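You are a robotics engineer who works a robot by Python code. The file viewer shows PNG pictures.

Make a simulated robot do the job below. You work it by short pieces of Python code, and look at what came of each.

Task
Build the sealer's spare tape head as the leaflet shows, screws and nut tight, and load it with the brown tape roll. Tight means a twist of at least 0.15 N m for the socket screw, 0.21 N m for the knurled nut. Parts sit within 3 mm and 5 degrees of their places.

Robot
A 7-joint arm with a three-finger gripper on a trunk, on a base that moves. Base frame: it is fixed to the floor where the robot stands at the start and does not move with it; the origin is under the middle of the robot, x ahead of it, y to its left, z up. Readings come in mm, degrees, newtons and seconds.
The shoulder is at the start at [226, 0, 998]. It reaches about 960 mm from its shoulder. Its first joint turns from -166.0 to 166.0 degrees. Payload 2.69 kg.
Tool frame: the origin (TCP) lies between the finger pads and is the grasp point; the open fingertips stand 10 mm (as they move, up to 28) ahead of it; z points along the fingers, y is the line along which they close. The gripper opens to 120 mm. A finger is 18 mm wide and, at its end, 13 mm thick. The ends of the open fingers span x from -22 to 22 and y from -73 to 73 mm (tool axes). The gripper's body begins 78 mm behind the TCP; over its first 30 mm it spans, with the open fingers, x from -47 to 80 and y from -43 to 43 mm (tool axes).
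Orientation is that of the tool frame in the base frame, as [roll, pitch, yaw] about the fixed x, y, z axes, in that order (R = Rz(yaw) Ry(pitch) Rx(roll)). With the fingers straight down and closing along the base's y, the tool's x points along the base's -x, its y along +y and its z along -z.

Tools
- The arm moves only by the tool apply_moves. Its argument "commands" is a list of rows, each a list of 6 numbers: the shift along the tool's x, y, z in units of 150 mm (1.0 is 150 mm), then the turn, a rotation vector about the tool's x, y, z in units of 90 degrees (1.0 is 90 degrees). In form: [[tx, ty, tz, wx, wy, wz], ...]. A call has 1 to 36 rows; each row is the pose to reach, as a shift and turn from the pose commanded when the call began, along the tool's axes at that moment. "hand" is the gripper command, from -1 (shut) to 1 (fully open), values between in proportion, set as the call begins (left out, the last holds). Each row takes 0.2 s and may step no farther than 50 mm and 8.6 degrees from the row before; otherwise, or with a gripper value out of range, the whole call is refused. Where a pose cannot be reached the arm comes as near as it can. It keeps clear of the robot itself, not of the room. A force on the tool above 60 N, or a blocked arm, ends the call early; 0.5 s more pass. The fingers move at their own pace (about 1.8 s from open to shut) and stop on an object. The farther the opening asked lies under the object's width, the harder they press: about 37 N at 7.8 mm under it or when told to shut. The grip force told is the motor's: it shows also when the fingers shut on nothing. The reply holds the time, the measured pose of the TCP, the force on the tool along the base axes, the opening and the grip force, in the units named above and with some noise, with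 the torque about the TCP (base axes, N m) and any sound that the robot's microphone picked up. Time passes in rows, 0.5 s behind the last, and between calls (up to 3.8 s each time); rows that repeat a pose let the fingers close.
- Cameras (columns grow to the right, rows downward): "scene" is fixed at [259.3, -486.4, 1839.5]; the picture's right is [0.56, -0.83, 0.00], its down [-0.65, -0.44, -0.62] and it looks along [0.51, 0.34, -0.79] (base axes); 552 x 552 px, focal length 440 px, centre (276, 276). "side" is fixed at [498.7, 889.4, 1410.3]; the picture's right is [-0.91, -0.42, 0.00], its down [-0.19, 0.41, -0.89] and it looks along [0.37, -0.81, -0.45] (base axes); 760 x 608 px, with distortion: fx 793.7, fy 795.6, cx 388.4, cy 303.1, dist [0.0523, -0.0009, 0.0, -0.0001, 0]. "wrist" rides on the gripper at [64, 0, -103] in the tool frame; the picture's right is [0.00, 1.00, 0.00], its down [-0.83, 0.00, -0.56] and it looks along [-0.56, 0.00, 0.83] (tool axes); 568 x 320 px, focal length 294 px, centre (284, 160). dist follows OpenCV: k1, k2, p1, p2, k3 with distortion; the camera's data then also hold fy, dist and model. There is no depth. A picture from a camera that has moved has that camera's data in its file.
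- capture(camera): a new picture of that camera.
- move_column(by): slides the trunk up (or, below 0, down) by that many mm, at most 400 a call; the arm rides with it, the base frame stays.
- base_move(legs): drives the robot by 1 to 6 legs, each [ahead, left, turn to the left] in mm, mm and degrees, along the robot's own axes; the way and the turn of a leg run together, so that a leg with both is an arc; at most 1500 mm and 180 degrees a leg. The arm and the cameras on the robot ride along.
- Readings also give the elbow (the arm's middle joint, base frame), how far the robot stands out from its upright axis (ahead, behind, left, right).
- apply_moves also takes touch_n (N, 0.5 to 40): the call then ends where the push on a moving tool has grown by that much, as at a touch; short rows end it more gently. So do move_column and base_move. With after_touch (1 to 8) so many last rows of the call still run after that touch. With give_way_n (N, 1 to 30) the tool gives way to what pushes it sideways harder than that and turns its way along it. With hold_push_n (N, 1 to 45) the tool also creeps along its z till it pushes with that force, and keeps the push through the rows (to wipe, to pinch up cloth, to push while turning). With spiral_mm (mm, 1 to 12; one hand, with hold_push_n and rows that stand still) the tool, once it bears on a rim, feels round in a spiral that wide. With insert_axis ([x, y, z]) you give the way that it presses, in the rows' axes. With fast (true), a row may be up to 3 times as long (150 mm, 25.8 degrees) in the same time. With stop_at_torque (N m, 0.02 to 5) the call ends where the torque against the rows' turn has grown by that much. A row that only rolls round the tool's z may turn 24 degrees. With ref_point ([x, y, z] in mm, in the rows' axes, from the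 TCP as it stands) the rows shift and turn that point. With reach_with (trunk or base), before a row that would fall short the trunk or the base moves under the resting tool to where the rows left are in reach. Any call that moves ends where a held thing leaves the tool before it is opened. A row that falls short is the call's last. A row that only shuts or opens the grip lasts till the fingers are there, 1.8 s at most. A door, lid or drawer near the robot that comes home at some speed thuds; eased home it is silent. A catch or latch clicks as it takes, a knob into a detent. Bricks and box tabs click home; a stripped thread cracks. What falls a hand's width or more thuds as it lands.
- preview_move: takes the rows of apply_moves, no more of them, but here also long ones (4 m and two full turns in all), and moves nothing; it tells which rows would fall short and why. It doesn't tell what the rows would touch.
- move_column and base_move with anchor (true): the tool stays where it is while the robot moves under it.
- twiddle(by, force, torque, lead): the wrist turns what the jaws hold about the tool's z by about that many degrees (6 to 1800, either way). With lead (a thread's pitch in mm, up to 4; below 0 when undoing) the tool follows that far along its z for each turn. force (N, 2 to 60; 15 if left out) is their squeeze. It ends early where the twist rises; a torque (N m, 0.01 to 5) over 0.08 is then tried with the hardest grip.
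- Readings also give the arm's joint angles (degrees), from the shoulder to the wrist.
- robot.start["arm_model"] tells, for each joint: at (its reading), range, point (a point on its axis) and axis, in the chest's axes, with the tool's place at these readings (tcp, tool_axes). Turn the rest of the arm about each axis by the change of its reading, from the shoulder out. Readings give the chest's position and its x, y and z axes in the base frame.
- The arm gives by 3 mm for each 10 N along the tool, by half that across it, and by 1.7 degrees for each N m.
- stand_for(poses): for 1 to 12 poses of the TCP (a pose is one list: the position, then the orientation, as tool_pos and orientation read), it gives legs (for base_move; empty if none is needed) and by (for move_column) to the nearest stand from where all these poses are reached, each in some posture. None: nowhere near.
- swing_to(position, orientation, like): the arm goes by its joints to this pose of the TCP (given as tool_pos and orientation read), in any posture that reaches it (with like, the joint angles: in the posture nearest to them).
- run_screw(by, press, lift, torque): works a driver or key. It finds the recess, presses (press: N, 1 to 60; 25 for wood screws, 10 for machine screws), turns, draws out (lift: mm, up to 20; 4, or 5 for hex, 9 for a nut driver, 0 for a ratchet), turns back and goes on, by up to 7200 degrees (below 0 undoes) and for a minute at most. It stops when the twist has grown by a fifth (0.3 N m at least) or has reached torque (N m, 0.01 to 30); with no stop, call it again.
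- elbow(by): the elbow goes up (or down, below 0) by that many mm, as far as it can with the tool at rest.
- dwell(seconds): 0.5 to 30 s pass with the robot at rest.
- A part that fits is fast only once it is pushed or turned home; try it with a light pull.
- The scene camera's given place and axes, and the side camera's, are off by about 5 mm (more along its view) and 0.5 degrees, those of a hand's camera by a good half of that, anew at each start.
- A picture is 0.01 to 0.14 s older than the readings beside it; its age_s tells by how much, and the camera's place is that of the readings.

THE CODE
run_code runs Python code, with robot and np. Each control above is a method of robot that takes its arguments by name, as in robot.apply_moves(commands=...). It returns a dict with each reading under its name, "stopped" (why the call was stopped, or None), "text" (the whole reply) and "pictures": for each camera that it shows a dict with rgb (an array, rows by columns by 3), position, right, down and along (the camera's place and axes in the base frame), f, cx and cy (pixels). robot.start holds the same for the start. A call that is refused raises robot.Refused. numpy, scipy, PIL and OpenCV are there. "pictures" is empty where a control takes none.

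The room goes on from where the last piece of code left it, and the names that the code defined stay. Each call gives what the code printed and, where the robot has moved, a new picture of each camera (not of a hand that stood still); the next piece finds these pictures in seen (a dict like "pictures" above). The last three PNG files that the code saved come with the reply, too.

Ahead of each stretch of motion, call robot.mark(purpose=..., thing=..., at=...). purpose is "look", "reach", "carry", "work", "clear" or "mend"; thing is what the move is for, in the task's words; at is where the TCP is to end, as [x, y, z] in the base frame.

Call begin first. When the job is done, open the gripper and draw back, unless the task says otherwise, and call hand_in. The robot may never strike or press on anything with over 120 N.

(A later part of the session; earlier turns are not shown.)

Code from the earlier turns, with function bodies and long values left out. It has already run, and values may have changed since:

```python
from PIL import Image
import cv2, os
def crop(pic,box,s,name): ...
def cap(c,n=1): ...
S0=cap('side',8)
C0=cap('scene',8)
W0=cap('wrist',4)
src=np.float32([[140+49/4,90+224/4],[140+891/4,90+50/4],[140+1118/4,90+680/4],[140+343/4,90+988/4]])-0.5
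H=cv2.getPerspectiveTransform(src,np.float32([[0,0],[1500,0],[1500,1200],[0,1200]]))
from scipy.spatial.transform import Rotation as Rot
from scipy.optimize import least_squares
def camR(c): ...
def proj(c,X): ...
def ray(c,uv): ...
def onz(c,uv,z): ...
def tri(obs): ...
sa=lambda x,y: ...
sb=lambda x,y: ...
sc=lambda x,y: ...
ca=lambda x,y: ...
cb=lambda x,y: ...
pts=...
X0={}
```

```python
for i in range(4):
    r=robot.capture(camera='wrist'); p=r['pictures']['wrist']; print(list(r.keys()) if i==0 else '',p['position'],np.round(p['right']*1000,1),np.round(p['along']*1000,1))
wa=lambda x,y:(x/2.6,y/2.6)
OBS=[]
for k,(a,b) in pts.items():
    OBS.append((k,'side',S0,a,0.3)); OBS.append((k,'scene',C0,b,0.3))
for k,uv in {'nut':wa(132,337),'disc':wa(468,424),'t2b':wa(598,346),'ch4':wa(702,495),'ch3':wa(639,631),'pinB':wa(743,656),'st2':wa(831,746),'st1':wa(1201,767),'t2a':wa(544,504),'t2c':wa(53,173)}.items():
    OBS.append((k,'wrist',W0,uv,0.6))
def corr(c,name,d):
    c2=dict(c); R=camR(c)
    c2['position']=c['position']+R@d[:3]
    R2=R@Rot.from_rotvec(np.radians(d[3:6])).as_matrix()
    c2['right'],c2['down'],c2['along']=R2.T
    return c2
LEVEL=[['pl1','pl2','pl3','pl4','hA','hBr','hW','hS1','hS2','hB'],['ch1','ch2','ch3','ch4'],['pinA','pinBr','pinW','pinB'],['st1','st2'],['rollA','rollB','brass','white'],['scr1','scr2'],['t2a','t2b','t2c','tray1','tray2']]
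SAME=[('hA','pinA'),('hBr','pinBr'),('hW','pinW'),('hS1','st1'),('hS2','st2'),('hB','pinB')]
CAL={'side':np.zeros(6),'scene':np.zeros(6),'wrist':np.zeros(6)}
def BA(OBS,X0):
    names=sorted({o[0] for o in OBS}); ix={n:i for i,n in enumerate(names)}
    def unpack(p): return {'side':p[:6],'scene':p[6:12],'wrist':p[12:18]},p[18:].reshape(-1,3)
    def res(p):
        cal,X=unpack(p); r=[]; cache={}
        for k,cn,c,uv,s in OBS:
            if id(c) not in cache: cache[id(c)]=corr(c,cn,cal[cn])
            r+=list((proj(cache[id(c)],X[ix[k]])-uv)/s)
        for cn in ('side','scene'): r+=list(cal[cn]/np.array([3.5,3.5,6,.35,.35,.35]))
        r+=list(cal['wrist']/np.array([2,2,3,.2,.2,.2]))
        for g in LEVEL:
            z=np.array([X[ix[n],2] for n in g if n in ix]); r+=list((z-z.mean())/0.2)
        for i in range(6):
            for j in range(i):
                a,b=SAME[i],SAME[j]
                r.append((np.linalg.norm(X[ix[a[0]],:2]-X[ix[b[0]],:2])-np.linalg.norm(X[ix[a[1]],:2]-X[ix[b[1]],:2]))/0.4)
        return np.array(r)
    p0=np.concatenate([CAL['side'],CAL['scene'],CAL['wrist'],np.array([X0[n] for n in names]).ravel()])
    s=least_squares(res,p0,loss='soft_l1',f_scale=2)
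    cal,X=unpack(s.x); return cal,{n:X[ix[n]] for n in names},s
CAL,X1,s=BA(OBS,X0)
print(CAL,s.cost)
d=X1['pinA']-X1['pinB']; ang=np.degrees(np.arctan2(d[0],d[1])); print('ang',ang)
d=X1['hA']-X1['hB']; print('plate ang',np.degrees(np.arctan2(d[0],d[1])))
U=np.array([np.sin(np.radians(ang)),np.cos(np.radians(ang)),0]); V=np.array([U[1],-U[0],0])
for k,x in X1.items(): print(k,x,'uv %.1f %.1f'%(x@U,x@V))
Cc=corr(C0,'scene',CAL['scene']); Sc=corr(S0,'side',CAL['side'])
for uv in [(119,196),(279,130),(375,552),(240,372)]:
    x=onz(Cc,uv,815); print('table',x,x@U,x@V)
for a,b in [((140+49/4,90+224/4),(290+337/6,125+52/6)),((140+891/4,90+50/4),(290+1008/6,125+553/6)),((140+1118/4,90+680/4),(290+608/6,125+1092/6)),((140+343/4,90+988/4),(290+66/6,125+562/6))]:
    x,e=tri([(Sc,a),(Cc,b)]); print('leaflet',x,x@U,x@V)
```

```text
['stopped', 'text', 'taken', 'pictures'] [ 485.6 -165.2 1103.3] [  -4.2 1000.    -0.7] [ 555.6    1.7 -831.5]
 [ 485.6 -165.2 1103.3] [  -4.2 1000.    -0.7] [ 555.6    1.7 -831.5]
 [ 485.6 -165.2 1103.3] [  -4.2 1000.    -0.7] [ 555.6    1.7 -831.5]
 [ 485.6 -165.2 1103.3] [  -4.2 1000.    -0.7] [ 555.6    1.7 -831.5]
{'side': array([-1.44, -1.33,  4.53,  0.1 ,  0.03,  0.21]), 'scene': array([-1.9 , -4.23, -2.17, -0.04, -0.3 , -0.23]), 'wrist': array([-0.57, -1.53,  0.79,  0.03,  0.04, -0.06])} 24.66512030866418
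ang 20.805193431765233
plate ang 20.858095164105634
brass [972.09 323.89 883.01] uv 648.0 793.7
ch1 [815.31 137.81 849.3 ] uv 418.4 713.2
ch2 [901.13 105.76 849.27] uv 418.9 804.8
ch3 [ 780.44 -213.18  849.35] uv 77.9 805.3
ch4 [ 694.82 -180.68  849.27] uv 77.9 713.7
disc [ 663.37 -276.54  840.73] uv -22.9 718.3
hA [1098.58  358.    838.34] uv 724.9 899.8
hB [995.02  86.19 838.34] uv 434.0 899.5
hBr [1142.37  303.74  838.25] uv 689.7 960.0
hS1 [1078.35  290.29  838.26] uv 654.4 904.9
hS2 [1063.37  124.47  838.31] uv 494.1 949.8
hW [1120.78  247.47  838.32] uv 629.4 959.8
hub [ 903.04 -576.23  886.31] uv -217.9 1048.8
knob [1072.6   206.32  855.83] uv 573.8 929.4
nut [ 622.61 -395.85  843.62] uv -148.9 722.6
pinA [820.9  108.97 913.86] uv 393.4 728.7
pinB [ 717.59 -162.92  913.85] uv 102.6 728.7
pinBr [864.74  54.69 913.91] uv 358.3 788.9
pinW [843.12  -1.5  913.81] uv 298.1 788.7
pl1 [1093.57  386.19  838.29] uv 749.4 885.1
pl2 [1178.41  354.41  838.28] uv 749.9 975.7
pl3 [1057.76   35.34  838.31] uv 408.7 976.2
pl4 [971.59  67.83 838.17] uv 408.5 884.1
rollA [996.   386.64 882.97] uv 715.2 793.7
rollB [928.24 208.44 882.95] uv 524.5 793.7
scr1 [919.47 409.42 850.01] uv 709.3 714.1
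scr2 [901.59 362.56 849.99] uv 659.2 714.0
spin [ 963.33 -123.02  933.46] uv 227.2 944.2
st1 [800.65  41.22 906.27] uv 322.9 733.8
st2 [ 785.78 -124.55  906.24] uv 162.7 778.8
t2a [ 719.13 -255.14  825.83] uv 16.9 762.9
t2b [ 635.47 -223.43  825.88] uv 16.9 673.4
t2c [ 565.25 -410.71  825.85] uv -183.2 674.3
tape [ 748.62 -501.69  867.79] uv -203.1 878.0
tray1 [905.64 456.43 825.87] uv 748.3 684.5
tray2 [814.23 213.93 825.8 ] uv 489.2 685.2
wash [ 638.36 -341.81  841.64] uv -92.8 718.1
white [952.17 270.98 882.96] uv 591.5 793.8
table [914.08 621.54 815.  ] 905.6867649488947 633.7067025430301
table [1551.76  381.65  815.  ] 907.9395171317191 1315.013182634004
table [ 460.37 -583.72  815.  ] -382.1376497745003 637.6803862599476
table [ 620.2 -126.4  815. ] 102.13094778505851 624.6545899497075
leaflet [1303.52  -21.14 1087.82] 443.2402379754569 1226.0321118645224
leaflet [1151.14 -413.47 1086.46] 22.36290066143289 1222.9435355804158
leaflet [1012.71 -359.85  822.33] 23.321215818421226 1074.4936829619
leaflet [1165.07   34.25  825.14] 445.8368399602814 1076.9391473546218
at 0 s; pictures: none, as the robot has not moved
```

```python
AM=robot.start['arm_model']
def fk(q,full=False):
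    T=np.eye(4); P=[]
    for i in range(7):
        a=np.array(AM['axis'][i]); a=a/np.linalg.norm(a); p=np.array(AM['point'][i])
        P.append((T@np.r_[p,1])[:3])
        R=Rot.from_rotvec(a*np.radians(q[i]-AM['at'][i])).as_matrix(); M=np.eye(4); M[:3,:3]=R; M[:3,3]=p-R@p; T=T@M
    pos=(T@np.r_[AM['tcp'],1])[:3]; R=T[:3,:3]@np.array(AM['tool_axes']).T
    return (pos,R,P) if full else (pos,R)
RG=np.array(AM['range'])
def ik(pos,R,q0):
    def f(q):
        p,Rq=fk(q); mid=RG.mean(1); h=(RG[:,1]-RG[:,0])/2
        return np.r_[p-pos,300*Rot.from_matrix(Rq@R.T).as_rotvec(),0.5*((q-mid)/h)**3]
    s=least_squares(f,np.clip(q0,RG[:,0]+.1,RG[:,1]-.1),bounds=(RG[:,0],RG[:,1])); return s.x,np.linalg.norm(s.fun[:6])
def Rdown(xdir):
    x=np.array([xdir[0],xdir[1],0.]); x/=np.linalg.norm(x); z=np.array([0,0,-1.]); return np.array([x,np.cross(z,x),z]).T
Z=np.array([0,0,1.])
def uvz(u,v,z): return u*U+v*V+z*Z
def touv(x): return np.array([x@U,x@V,x[2]])
def test(su,sv,L,cz=999):
    for n,(u,v,z),xd in L:
        pos=np.array([v-sv+100,u-su,z-cz]); q,e=ik(pos,Rdown(xd),np.array(AM['at']))
        print(n,np.round(q),round(e,1),np.round(fk(q,1)[2][3]))
L=[('rollA',(715,794,885),(0,-1)),('rollAup',(715,794,990),(0,-1)),('pinA',(393,729,990),(0,-1)),('pinAd',(393,729,905),(0,-1)),('pinB',(103,729,990),(0,-1)),('pinBd',(103,729,905),(0,-1)),('knob',(574,929,870),(0,-1)),('scr',(709,714,870),(0,-1)),('st1',(323,734,945),(0,-1))]
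for su,sv in [(420,370),(380,330)]:
    print(su,sv); test(su,sv,L)
```

```text
420 370
rollA [ 15. 101. -82.  97. 102. -96.  -7.] 0.0 [449. -56.  75.]
rollAup [  13.  109.  -75.   89.  109. -105.   -9.] 0.0 [438. -41. 124.]
pinA [  69.  108.  -63.  119.  120. -103.  -32.] 0.0 [ 249. -304.  127.]
pinAd [ 70. 103. -72. 127. 111. -96. -31.] 0.0 [ 249. -317.   90.]
pinB [  93.  108.  -72.   97.  111. -105.  -81.] 0.0 [ 113. -340.  123.]
pinBd [ 95. 103. -79. 104. 105. -98. -79.] 0.0 [ 104. -352.   85.]
knob [ 26. 100. -85.  82.  99. -96. -33.] 0.0 [ 433. -125.   64.]
scr [ 17. 101. -81. 112. 103. -94.   6.] 0.0 [447. -71.  71.]
st1 [  79.  105.  -69.  121.  114. -100.  -43.] 0.0 [ 199. -331.  107.]
380 330
rollA [  7. 101. -84.  83. 100. -97. -12.] 0.0 [455.  -6.  72.]
rollAup [   4.  109.  -78.   75.  105. -105.  -15.] 0.0 [441.  12. 121.]
pinA [  59.  108.  -66.  112.  117. -104.  -30.] 0.0 [ 301. -273.  126.]
pinAd [ 60. 103. -75. 120. 109. -97. -28.] 0.0 [ 303. -286.   89.]
pinB [  86.  108.  -73.   96.  111. -105.  -75.] 0.0 [ 157. -335.  124.]
pinBd [ 88. 103. -79. 102. 105. -98. -73.] 0.0 [ 149. -348.   85.]
knob [ 16.  99. -86.  67.  97. -97. -38.] 0.0 [451. -65.  59.]
scr [ 10. 100. -83. 100. 101. -95.   1.] 0.0 [454. -29.  69.]
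st1 [  69.  105.  -71.  115.  112. -100.  -39.] 0.0 [ 256. -309.  106.]
at 0 s; pictures: none, as the robot has not moved
```

```python
ST={'r':robot.start}
LOG=[]
def upd(r,show=True):
    ST['r']=r; LOG.append({k:v for k,v in r.items() if k!='pictures'})
    if show:
        print('t',r['time_s'],'uvz',touv(np.array(r['tool_pos'])),'ori',r['orientation'],'F',r['contact_force'],'T',r['wrist_torque'],'grip',r['grip_width'],r['grip_force'],'stopped',r['stopped'])
        std=('time_s','tool_pos','orientation','contact_force','wrist_torque','grip_width','grip_force','joint angles','elbow','trunk travel','robot x','stands out','chest ')
        ex=[l for l in r['text'].split('\n') if not l.startswith(std)]
        if ex: print('   ',' | '.join(ex))
    return r
def pose(r=None):
    r=r or ST['r']; return np.array(r['tool_pos'],float),Rot.from_euler('xyz',r['orientation'],degrees=True).as_matrix()
def drive_to(x,y,h):
    x0,y0,h0=ST['r']['robot x, y, heading']; th=np.radians(h-h0)
    d=np.array([x-x0,y-y0]); a=-(np.radians(h0)+th/2)
    d=np.array([[np.cos(a),-np.sin(a)],[np.sin(a),np.cos(a)]])@d/np.sinc(th/2/np.pi)
    return [[float(d[0]),float(d[1]),float(h-h0)]]
b=uvz(410,129,0); legs=drive_to(b[0],b[1],-ang); print(legs)
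robot.mark(purpose='reach',thing='black roller',at=[float(v) for v in uvz(246,679,999)])
r=upd(robot.base_move(legs=legs)); print(r['text'])
```

```text
[[201.65596754675138, 384.48096109013704, -20.605193431765233]]
t 3.6 uvz [ 248.43  679.15 1000.2 ] ori [-180.0, -0.1, 159.3] F [-0.3, 0.2, -0.2] T [0.05, -0.02, -0.04] grip 120.1 0.1 stopped None
time_s: 3.6
tool_pos: [723.1, -9.0, 1000.2]
orientation: [-180.0, -0.1, 159.3]
contact_force: [-0.3, 0.2, -0.2]
wrist_torque: [0.05, -0.02, -0.04]
grip_width: 120.1
grip_force: 0.1
joint angles: [84.9, 98.2, -56.0, 117.4, 114.9, -115.2, 40.6]
elbow: [410.8, -90.3, 1070.3]
trunk travel left (down, up): [-575.0, 38.0]
robot x, y, heading: [269.0, 340.6, -20.5]
stands out: [601.0, 306.0, 306.0, 418.0]
chest position: [386.6, 294.9, 997.5]
chest axes: [[0.9355, -0.3532, 0.0002], [0.3532, 0.9355, 0.0003], [-0.0003, -0.0003, 1.0]]
at 4 s; pictures: scene, wrist, side
```

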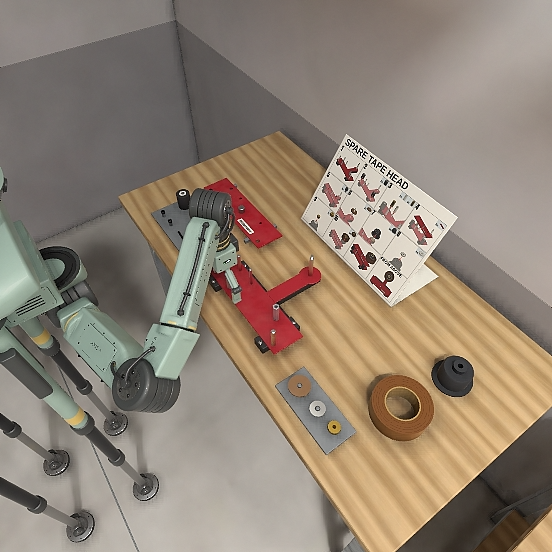

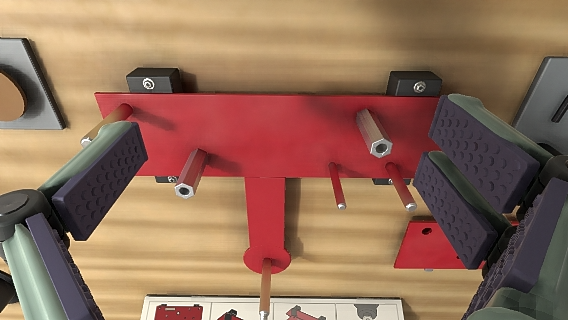

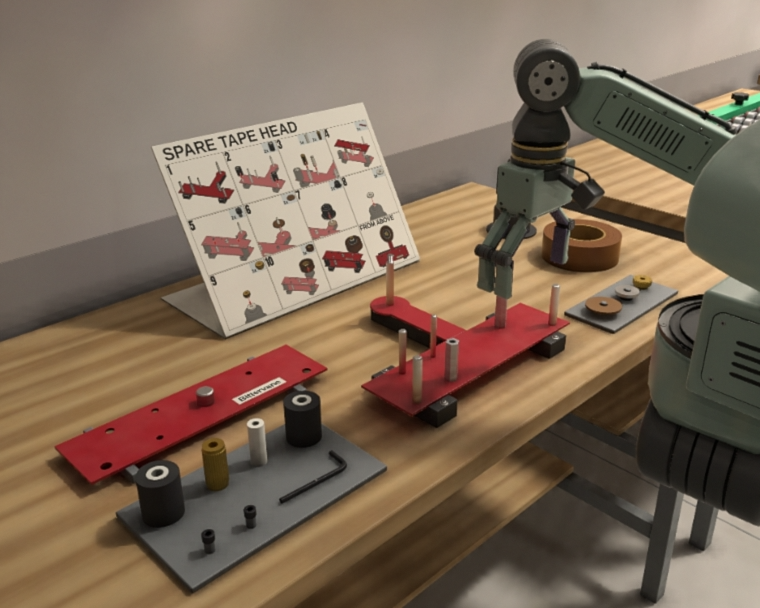

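```python
CAMP=np.array([64,0,-103.]); 
ca_=np.arctan2(0.5556,0.8315)
CAMR=np.array([[0,1,0],[-np.cos(ca_),0,-np.sin(ca_)],[-np.sin(ca_),0,np.cos(ca_)]]).T
def tool_from_cam(c):
    R=camR(c)@CAMR.T; return c['position']-R@CAMP,R
def cmp(c,r=None):
    p,R=tool_from_cam(c); p2,R2=pose(r); print('cam-derived',touv(p),'minus reading (tool axes)',(p-p2)@R2,np.degrees(Rot.from_matrix(R2.T@R).as_rotvec()))
W1=cap('wrist',4); S1=cap('side',4)
cmp(W0,robot.start); cmp(W1); cmp(seen['wrist'])
def patches(c,cn,items,name,h=14,s=12,cols=4,circ={}):
    cc=corr(c,cn,CAL[cn]); tiles=[]
    for k,X in items.items():
        uv=proj(cc,X); x0=int(round(uv[0]))-h; y0=int(round(uv[1]))-h
        im=np.array(Image.fromarray(c['rgb']).crop((x0,y0,x0+2*h,y0+2*h)).resize((2*h*s,2*h*s),Image.BICUBIC))
        q=(uv-[x0,y0])*s
        cv2.drawMarker(im,(int(q[0]),int(q[1])),(0,255,0),cv2.MARKER_CROSS,14,1)
        for rr in circ.get(k,[]):
            t=np.linspace(0,2*np.pi,36,endpoint=False); pp=(proj(cc,X+rr*np.c_[np.cos(t),np.sin(t),0*t])-[x0,y0])*s
            for p_ in pp: cv2.circle(im,(int(p_[0]),int(p_[1])),1,(0,255,255),-1)
        cv2.putText(im,'%s %.1f %.1f'%(k,uv[0],uv[1]),(3,15),0,0.5,(255,255,0),1); tiles.append(im)
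    while len(tiles)%cols: tiles.append(np.zeros_like(tiles[0]))
    Image.fromarray(np.vstack([np.hstack(tiles[i:i+cols]) for i in range(0,len(tiles),cols)])).save(name)
patches(W1,'wrist',{k:X1[k] for k in ['pinB','st2','st1','pinW','pinBr','spin','ch4','hB','pl4','pl3','t2a','t2b']},'a.png',circ={'st1':[4],'st2':[4],'pinB':[5],'pinW':[3],'pinBr':[4]})
crop(W1,(130,270,420,320),5,'b.png')
crop(S1,(450,130,630,310),6,'c.png')
```

```text
cam-derived [  40.97  572.37 1000.3 ] minus reading (tool axes) [ 0.7  -0.61 -1.2 ] [ 0.14  0.   -0.34]
cam-derived [ 248.54  679.35 1000.62] minus reading (tool axes) [-0.2   0.12 -0.42] [-0.03 -0.12 -0.3 ]
cam-derived [ 248.54  679.35 1000.62] minus reading (tool axes) [-0.2   0.12 -0.42] [-0.03 -0.12 -0.3 ]
at 4 s; pictures: a.png, b.png, c.png
```

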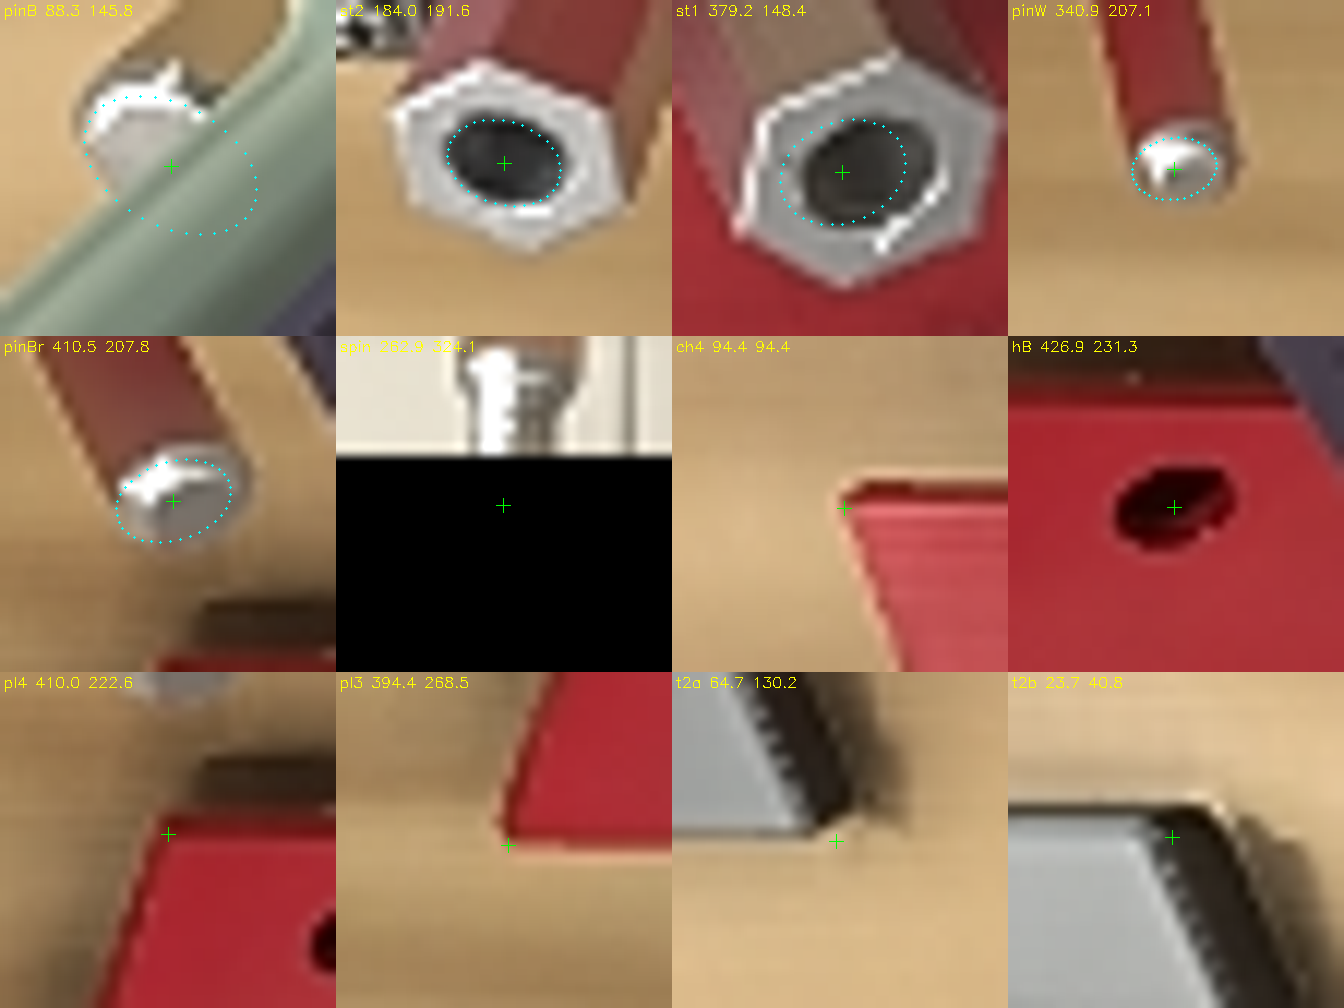

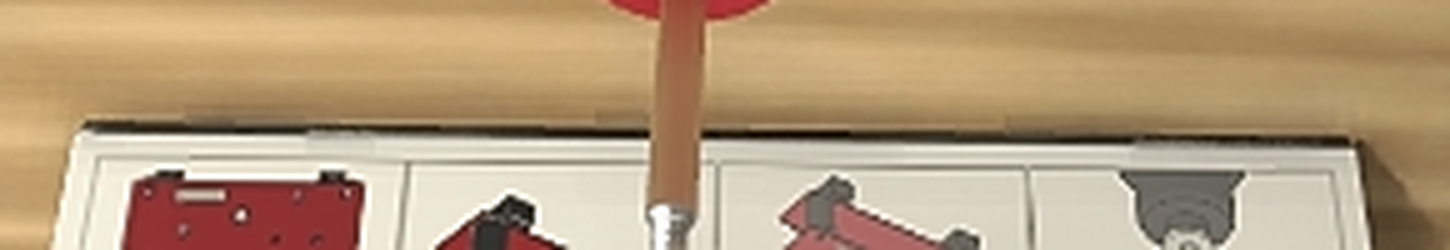

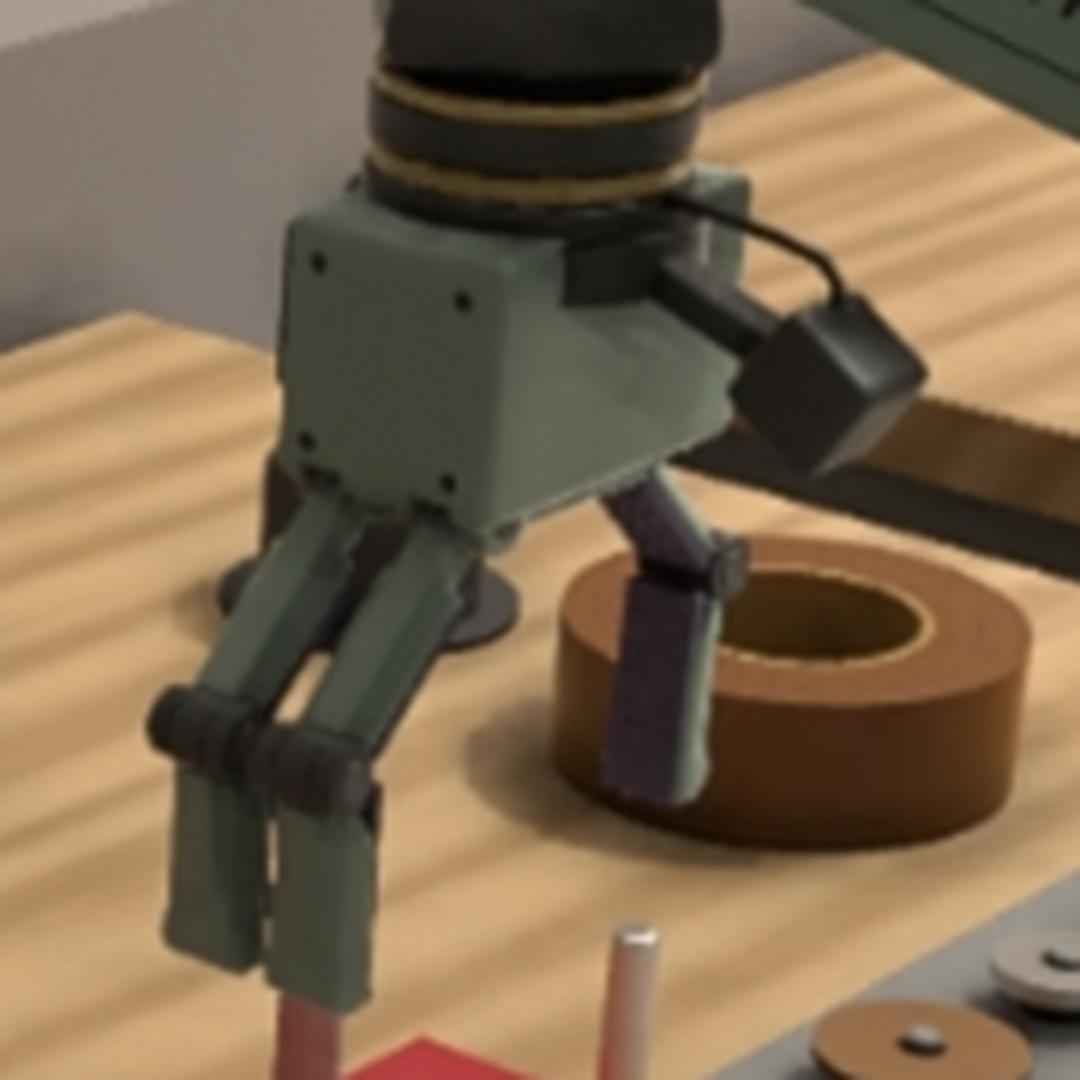

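```python
for k,uv in {'st2':(184.25,191.6),'st1':(381.45,148.5),'pinW':(341.7,206.8),'pinBr':(411.6,208.0),'ch4':(94.6,94.0),'hB':(427.0,231.3),'pl4':(409.8,222.7),'pl3':(394.4,267.7),'t2a':(61.3,129.1),'t2b':(20.6,39.5)}.items():
    OBS.append((k,'wrist',W1,uv,0.6))
CAL,X1,s=BA(OBS,X1); print(CAL,s.cost)
for k in ['rollA','rollB','pinA','pinB','st1','st2','tray1']: print(k,touv(X1[k]))
from scipy.spatial.transform import Slerp
def hand_of(w): return float(np.clip(w/60-1,-1,1))
def plan(p0,R0,wps,step=40,rstep=7.5,blend=35,ease=True,hold=0):
    # wps: list of (pos,R); rounded corners, eased speed; gives absolute poses
    P=[np.array(p0,float)]+[np.array(w[0],float) for w in wps]; Rs=[R0]+[w[1] for w in wps]
    n=len(P)-1; L=[max(np.linalg.norm(P[i+1]-P[i]),1e-6) for i in range(n)]
    sl=Slerp(np.arange(n+1),Rot.from_matrix(np.array(Rs)))
    ts=np.linspace(0,n,200*n+1); pp=np.array([np.interp(ts,np.arange(n+1),[p[j] for p in P]) for j in range(3)]).T
    for i in range(1,n):
        b=min(blend,L[i-1]*0.5,L[i]*0.5); t0=i-b/L[i-1]; t1=i+b/L[i]
        A=P[i]+(P[i-1]-P[i])*b/L[i-1]; B=P[i]+(P[i+1]-P[i])*b/L[i]
        m=(ts>=t0)&(ts<=t1); s_=np.interp(ts[m],[t0,i,t1],[0,.5,1])[:,None]
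        pp[m]=(1-s_)**2*A+2*s_*(1-s_)*P[i]+s_**2*B
    RR=sl(ts); dr=np.degrees((RR[:-1].inv()*RR[1:]).magnitude()); dp=np.linalg.norm(np.diff(pp,axis=0),axis=1)
    c=np.r_[0,np.cumsum(np.maximum(dp/step,dr/rstep)+1e-9)]; tot=c[-1]
    if ease:
        N=int(np.ceil(tot+2)); w=np.minimum(1,np.minimum(np.arange(1,N+1),np.arange(N,0,-1))/3+0.0)
        while w.sum()<tot: N+=1; w=np.minimum(1,np.minimum(np.arange(1,N+1),np.arange(N,0,-1))/3)
    else:
        N=max(1,int(np.ceil(tot))); w=np.ones(N)
    cs=np.cumsum(w)/w.sum()*tot; tt=np.clip(np.interp(cs,c,ts),0,n)
    out=[(np.array([np.interp(t,ts,pp[:,j]) for j in range(3)]),sl(t).as_matrix()) for t in tt]
    return out+[out[-1]]*hold
def rows_of(p0,R0,poses):
    return [[float(v) for v in np.r_[(p-p0)@R0/150,Rot.from_matrix(R0.T@R).as_rotvec()/(np.pi/2)]] for p,R in poses]
def now():
    return ST.get('cmd') or pose()
def go(wps,w=None,step=40,rstep=7.5,blend=35,ease=True,hold=0,start=None,pre=0,check=True,**kw):
    p0,R0=start or now()
    poses=[(p0,R0)]*pre+plan(p0,R0,wps,step,rstep,blend,ease,hold); rows=rows_of(p0,R0,poses)
    if check:
        pv=robot.preview_move(commands=rows); ST['pv']=pv['text']
        if 'short' in pv['text'] and 'no row' not in pv['text'].lower() and 'none' not in pv['text'].lower(): print('PREVIEW',pv['text'])
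    if w is not None: kw['hand']=hand_of(w)
    r=upd(robot.apply_moves(commands=rows,**kw))
    ST['cmd']=poses[-1] if not r['stopped'] and not ('hold_push_n' in kw or 'give_way_n' in kw) else None
    p,R=pose(); print('   rows',len(rows),'err uvz',touv(p-poses[-1][0]),np.degrees(Rot.from_matrix(R@poses[-1][1].T).as_rotvec()),'q',r['joint angles'])
    return r
def mark(purpose,thing,at): robot.mark(purpose=purpose,thing=thing,at=[round(float(v),1) for v in at])
RU=Rdown(-U)
p0,R0=pose()
tgt=X1['rollB']+Z*62
poses=plan(p0,R0,[(uvz(500,790,995),RU),(tgt,RU)]); print(len(poses)); print(robot.preview_move(commands=rows_of(p0,R0,poses))['text'])
```

```text
{'side': array([-2.74, -1.99,  3.57,  0.09,  0.05,  0.21]), 'scene': array([-2.4 , -4.68, -0.58,  0.01, -0.33, -0.2 ]), 'wrist': array([-0.69, -1.71,  0.95, -0.14,  0.28, -0.08])} 35.3179333380579
rollA [716.49 793.6  884.13]
rollB [525.94 793.48 884.1 ]
pinA [394.89 728.53 914.92]
pinB [104.07 728.43 914.87]
st1 [324.64 733.53 907.44]
st2 [164.23 778.48 907.36]
tray1 [749.71 684.28 827.24]
16
every row is in reach
at 4 s; pictures: scene, wrist, side
```

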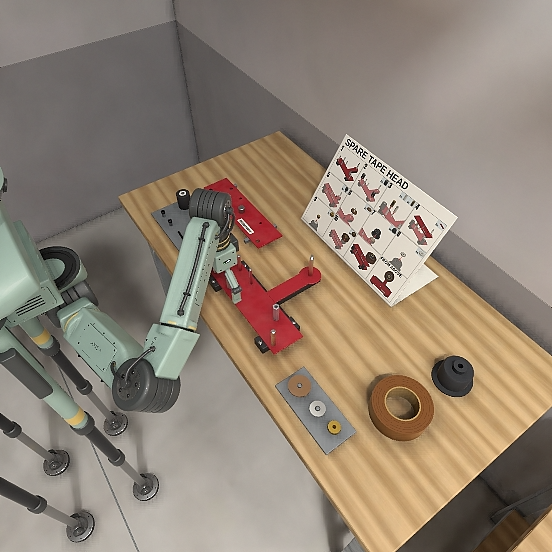

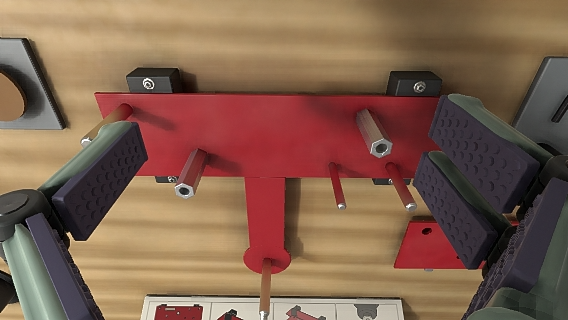

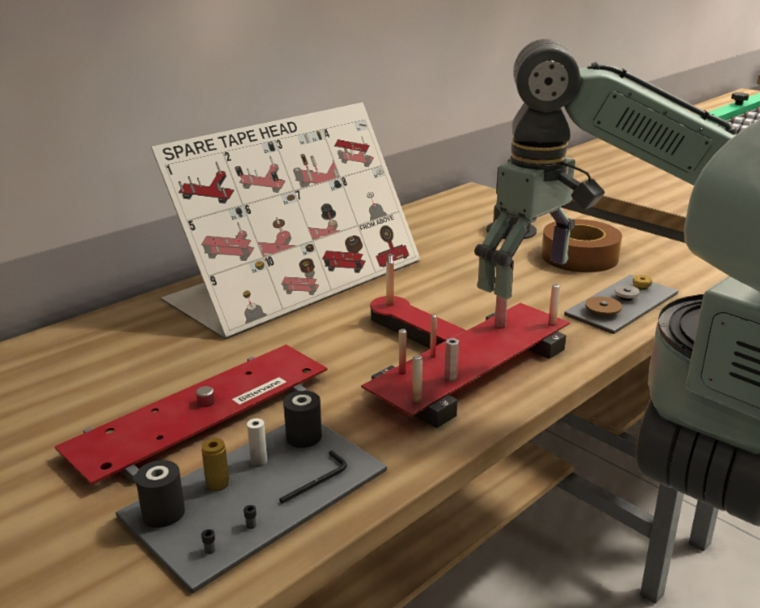

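```python
def go(wps,w=None,step=40,rstep=7.5,blend=35,ease=True,hold=0,start=None,pre=0,**kw):
    p0,R0=start or now()
    poses=[(p0,R0)]*pre+plan(p0,R0,wps,step,rstep,blend,ease,hold); rows=rows_of(p0,R0,poses)
    if w is not None: kw['hand']=hand_of(w)
    r=upd(robot.apply_moves(commands=rows,**kw))
    ST['cmd']=poses[-1] if not r['stopped'] and not ('hold_push_n' in kw or 'give_way_n' in kw) else None
    p,R=pose(); print('   rows',len(rows),'err uvz',touv(p-poses[-1][0]),np.degrees(Rot.from_matrix(R@poses[-1][1].T).as_rotvec()),'q',r['joint angles'])
    return r
mark('reach','black roller',X1['rollB'])
r=go([(uvz(500,790,995),RU),(tgt,RU)],w=70)
W2=cap('wrist',4); S2=cap('side',4); cmp(W2)
patches(W2,'wrist',{k:X1[k] for k in ['rollB','white','brass','rollA','scr1','scr2','tray1','knob','hS2','hS1','hA','hW']},'a.png',h=20,s=8,circ={'rollB':[5,10],'white':[3,9]})
crop(W2,(0,0,568,320),2.6,'b.png')
```

```text
t 7.2 uvz [525.06 793.44 944.4 ] ori [-179.9, 0.0, -110.9] F [-1.1, 0.0, 0.1] T [0.02, -0.04, -0.05] grip 69.3 0.0 stopped None
    joints allow a turn about the tool's z of: [200.0, -150.0]
   rows 16 err uvz [-0.88 -0.04 -1.7 ] [-0.04 -0.09 -0.09] q [41.8, 105.5, -73.8, 106.5, 109.7, -100.4, -21.0]
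cam-derived [526.54 793.77 945.64] minus reading (tool axes) [-1.48 -0.32 -1.24] [ 0.06 -0.04 -0.28]
at 7 s; pictures: scene, wrist, side, a.png, b.png
```

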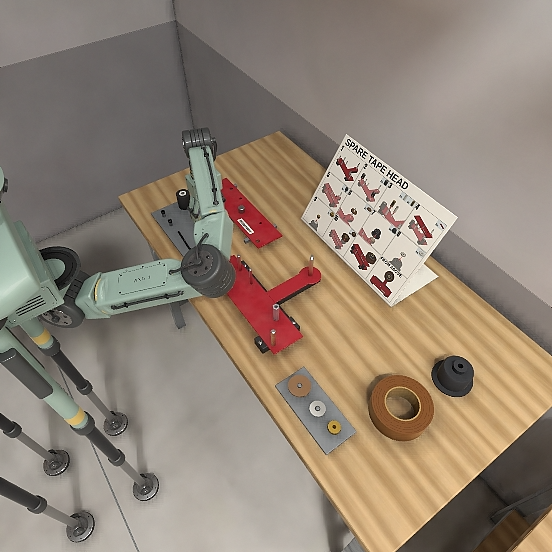

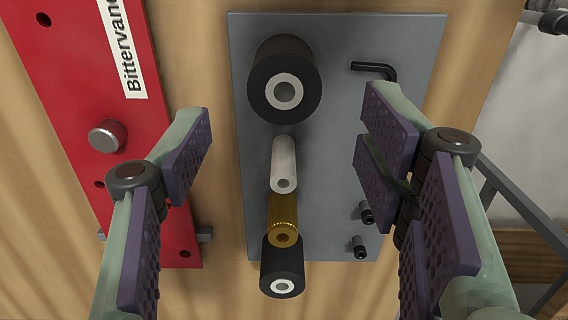

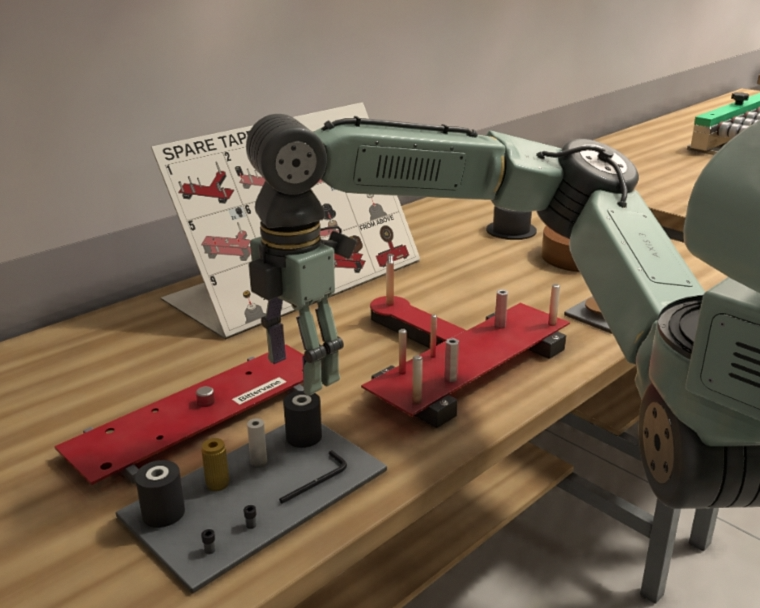

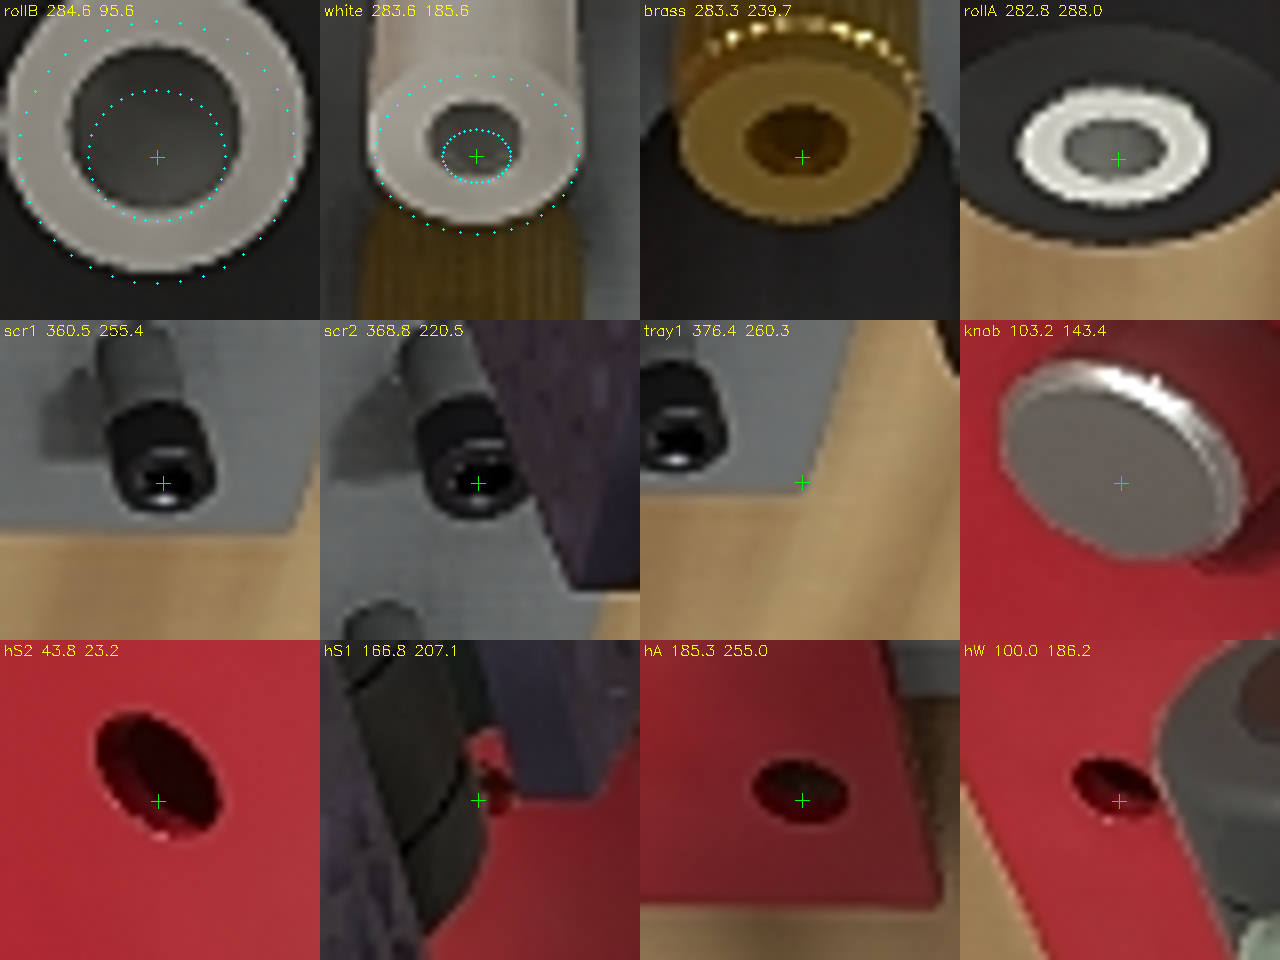

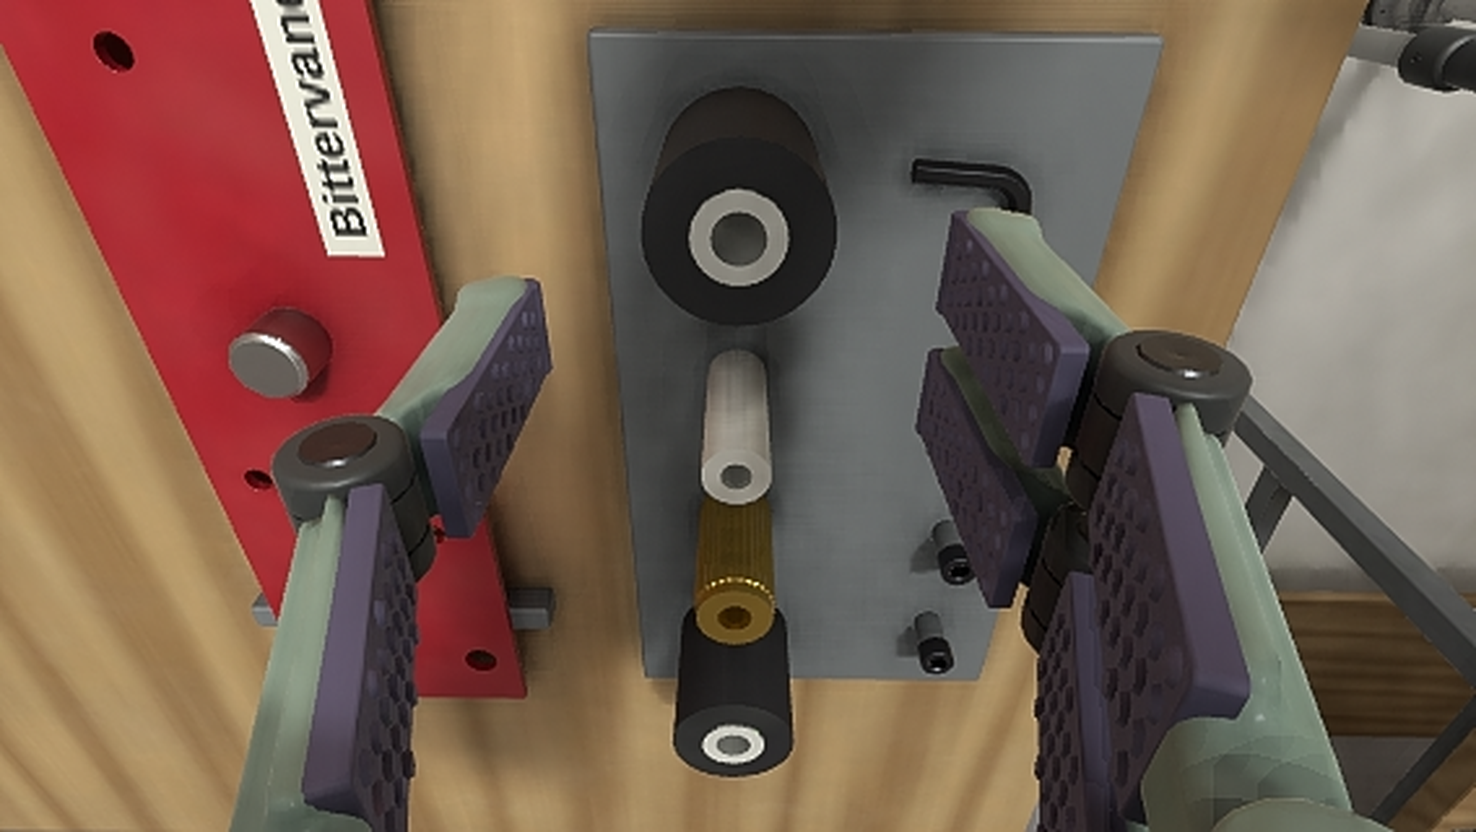

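```python
for k,uv in {'rollB':(284.35,91.85),'white':(283.35,183.35),'brass':(282.8,237.7),'rollA':(282.4,286.6),'scr1':(360.75,255.15),'scr2':(369.2,220.4),'tray1':(376.3,261.5),'knob':(102.6,142.0),'hS2':(43.8,19.8),'hA':(185.2,254.0),'hW':(99.75,184.45),'tray2':(447.7,15.4),'pl1':(202.3,266.9)}.items():
    OBS.append((k,'wrist',W2,uv,0.5))
CAL,X1,s=BA(OBS,X1); print(CAL,s.cost)
for k in X1: print(k,touv(X1[k]))
def toolcam():
    c={'position':CAMP.copy(),'right':CAMR[:,0],'down':CAMR[:,1],'along':CAMR[:,2],'f':294.,'cx':284.,'cy':160.}
    return corr(c,'wrist',CAL['wrist'])
def ony(c,uv,y):
    d=ray(c,uv); return c['position']+d*(y-c['position'][1])/d[1]
TC=toolcam()
for w,L in [(120.1,[(358,319),(384,412),(1145,248),(1114,356),(1099,396),(1073,476)]),(69.3,[(540,281),(552,370),(952,212),(936,305),(929,351),(916,430)])]:
    for i,uv in enumerate(L): print(w,ony(TC,wa(*uv),(-1 if i<2 else 1)*w/2))
crop(W2,(160,60,430,250),5.5,'a.png')
```

```text
{'side': array([-4.56, -1.99,  6.11,  0.1 ,  0.15,  0.17]), 'scene': array([-0.55, -5.91,  0.85, -0.06, -0.39, -0.12]), 'wrist': array([-1.21, -1.18,  1.36, -0.1 ,  0.25, -0.15])} 46.2578883487596
brass [648.12 794.47 883.69]
ch1 [419.23 713.65 850.54]
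ch2 [419.67 804.96 850.5 ]
ch3 [ 79.11 805.13 850.6 ]
ch4 [ 79.16 714.13 850.5 ]
disc [-21.42 718.24 842.35]
hA [724.84 899.88 839.38]
hB [434.34 899.5  839.38]
hBr [689.71 959.85 839.27]
hS1 [654.62 904.86 839.3 ]
hS2 [494.22 949.66 839.3 ]
hW [629.5  959.65 839.34]
hub [-215.93 1047.22  887.87]
knob [574.3  929.31 857.15]
nut [-146.67  722.29  845.45]
pinA [394.28 729.18 914.89]
pinB [103.74 728.95 914.86]
pinBr [359.13 789.19 914.94]
pinW [298.97 788.83 914.82]
pl1 [749.2  885.23 839.23]
pl2 [749.65 975.48 839.3 ]
pl3 [409.37 975.71 839.33]
pl4 [408.91 884.37 839.19]
rollA [715.26 794.48 883.7 ]
rollB [524.56 794.36 883.63]
scr1 [709.76 714.52 851.53]
scr2 [659.84 714.38 851.55]
spin [228.02 943.99 934.39]
st1 [324.05 734.07 907.38]
st2 [163.69 778.95 907.33]
t2a [ 17.9  762.37 827.96]
t2b [ 17.83 673.46 827.99]
t2c [-180.56  674.04  827.95]
tape [-201.09  877.06  869.53]
tray1 [749.   684.73 827.99]
tray2 [490.79 684.73 827.98]
wash [-91.02 717.89 843.4 ]
white [591.76 794.47 883.68]
120.1 [ 10.11 -60.05   6.35]
120.1 [ -6.86 -60.05   5.7 ]
120.1 [21.69 60.05  7.61]
120.1 [ 3.71 60.05  6.72]
120.1 [-4.37 60.05  7.39]
120.1 [-21.66  60.05   7.61]
69.3 [ 10.38 -34.65  20.39]
69.3 [ -6.7  -34.65  19.45]
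69.3 [21.92 34.65 22.72]
69.3 [ 4.78 34.65 23.2 ]
69.3 [-4.4  34.65 22.87]
69.3 [-22.26  34.65  22.93]
at 7 s; pictures: a.png
```

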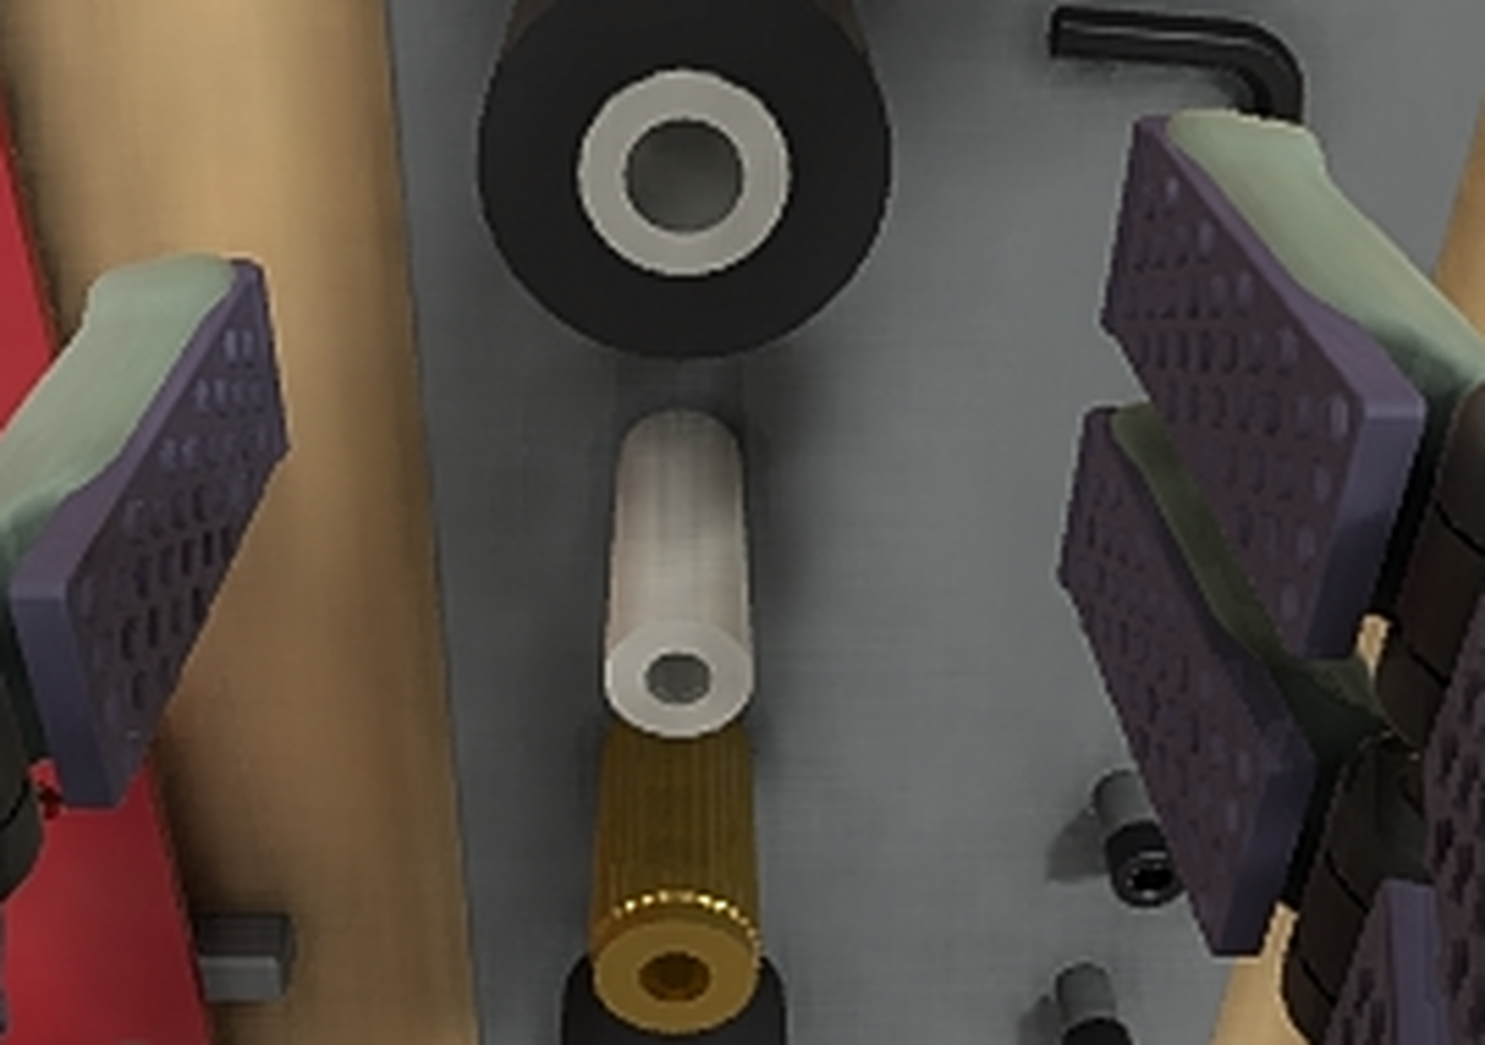

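```python
DR=Rot.from_rotvec(np.radians([0.05,-0.05,-0.31])).as_matrix()
def cpose(c=None):
    c=c or robot.capture(camera='wrist')['pictures']['wrist']
    p,R=tool_from_cam(c); return p,R@DR.T
def now(): return cpose()
CMPS=[]
def go(wps,w=None,step=40,rstep=7.5,blend=35,ease=True,hold=0,start=None,pre=0,**kw):
    p0,R0=start or now()
    poses=[(p0,R0)]*pre+plan(p0,R0,wps,step,rstep,blend,ease,hold); rows=rows_of(p0,R0,poses)
    if w is not None: kw['hand']=hand_of(w)
    r=upd(robot.apply_moves(commands=rows,**kw)); rep(poses[-1],len(rows)); return r
def rep(tg=None,n=0):
    p,R=cpose(); p2,R2=pose(); CMPS.append(np.r_[(p-p2)@R2,np.degrees(Rot.from_matrix(R2.T@R).as_rotvec())])
    if tg is None: print('   at',touv(p),'tilt',np.degrees(touv(R[:,2])[:2]))
    else: print('   rows',n,'at',touv(p),'err',touv(p-tg[0]),np.degrees(touv(Rot.from_matrix(R@tg[1].T).as_rotvec())),'q',ST['r']['joint angles'])
def grip(w,n=1):
    r=upd(robot.apply_moves(commands=[[0.]*6]*n,hand=hand_of(w))); rep(); return r
g=X1['rollB']-Z*5
r=go([(g,RU)],step=30)
r=grip(35)
W3=cap('wrist',3); crop(W3,(0,0,568,320),2.6,'a.png')
```

```text
t 8.6 uvz [525.17 794.58 881.  ] ori [-179.8, 0.0, -110.9] F [0.9, 0.2, -0.1] T [-0.01, -0.01, 0.0] grip 69.3 0.1 stopped None
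    joints allow a turn about the tool's z of: [200.0, -150.0]
   rows 5 at [523.4  794.6  881.16] err [-1.16  0.24  2.53] [-0.15 -0.08 -0.08] q [42.8, 101.3, -79.8, 110.7, 104.1, -95.3, -20.2]
t 10.0 uvz [525.14 794.48 881.  ] ori [-179.8, 0.0, -110.9] F [0.4, -0.2, 0.3] T [0.01, 0.01, 0.04] grip 43.1 36.2 stopped None
    mean force: [-0.3, -0.08, 0.05] | joints allow a turn about the tool's z of: [200.0, -150.0]
   at [523.33 794.52 881.24] tilt [-0.1   0.15]
at 10 s; pictures: scene, wrist, side, a.png
```

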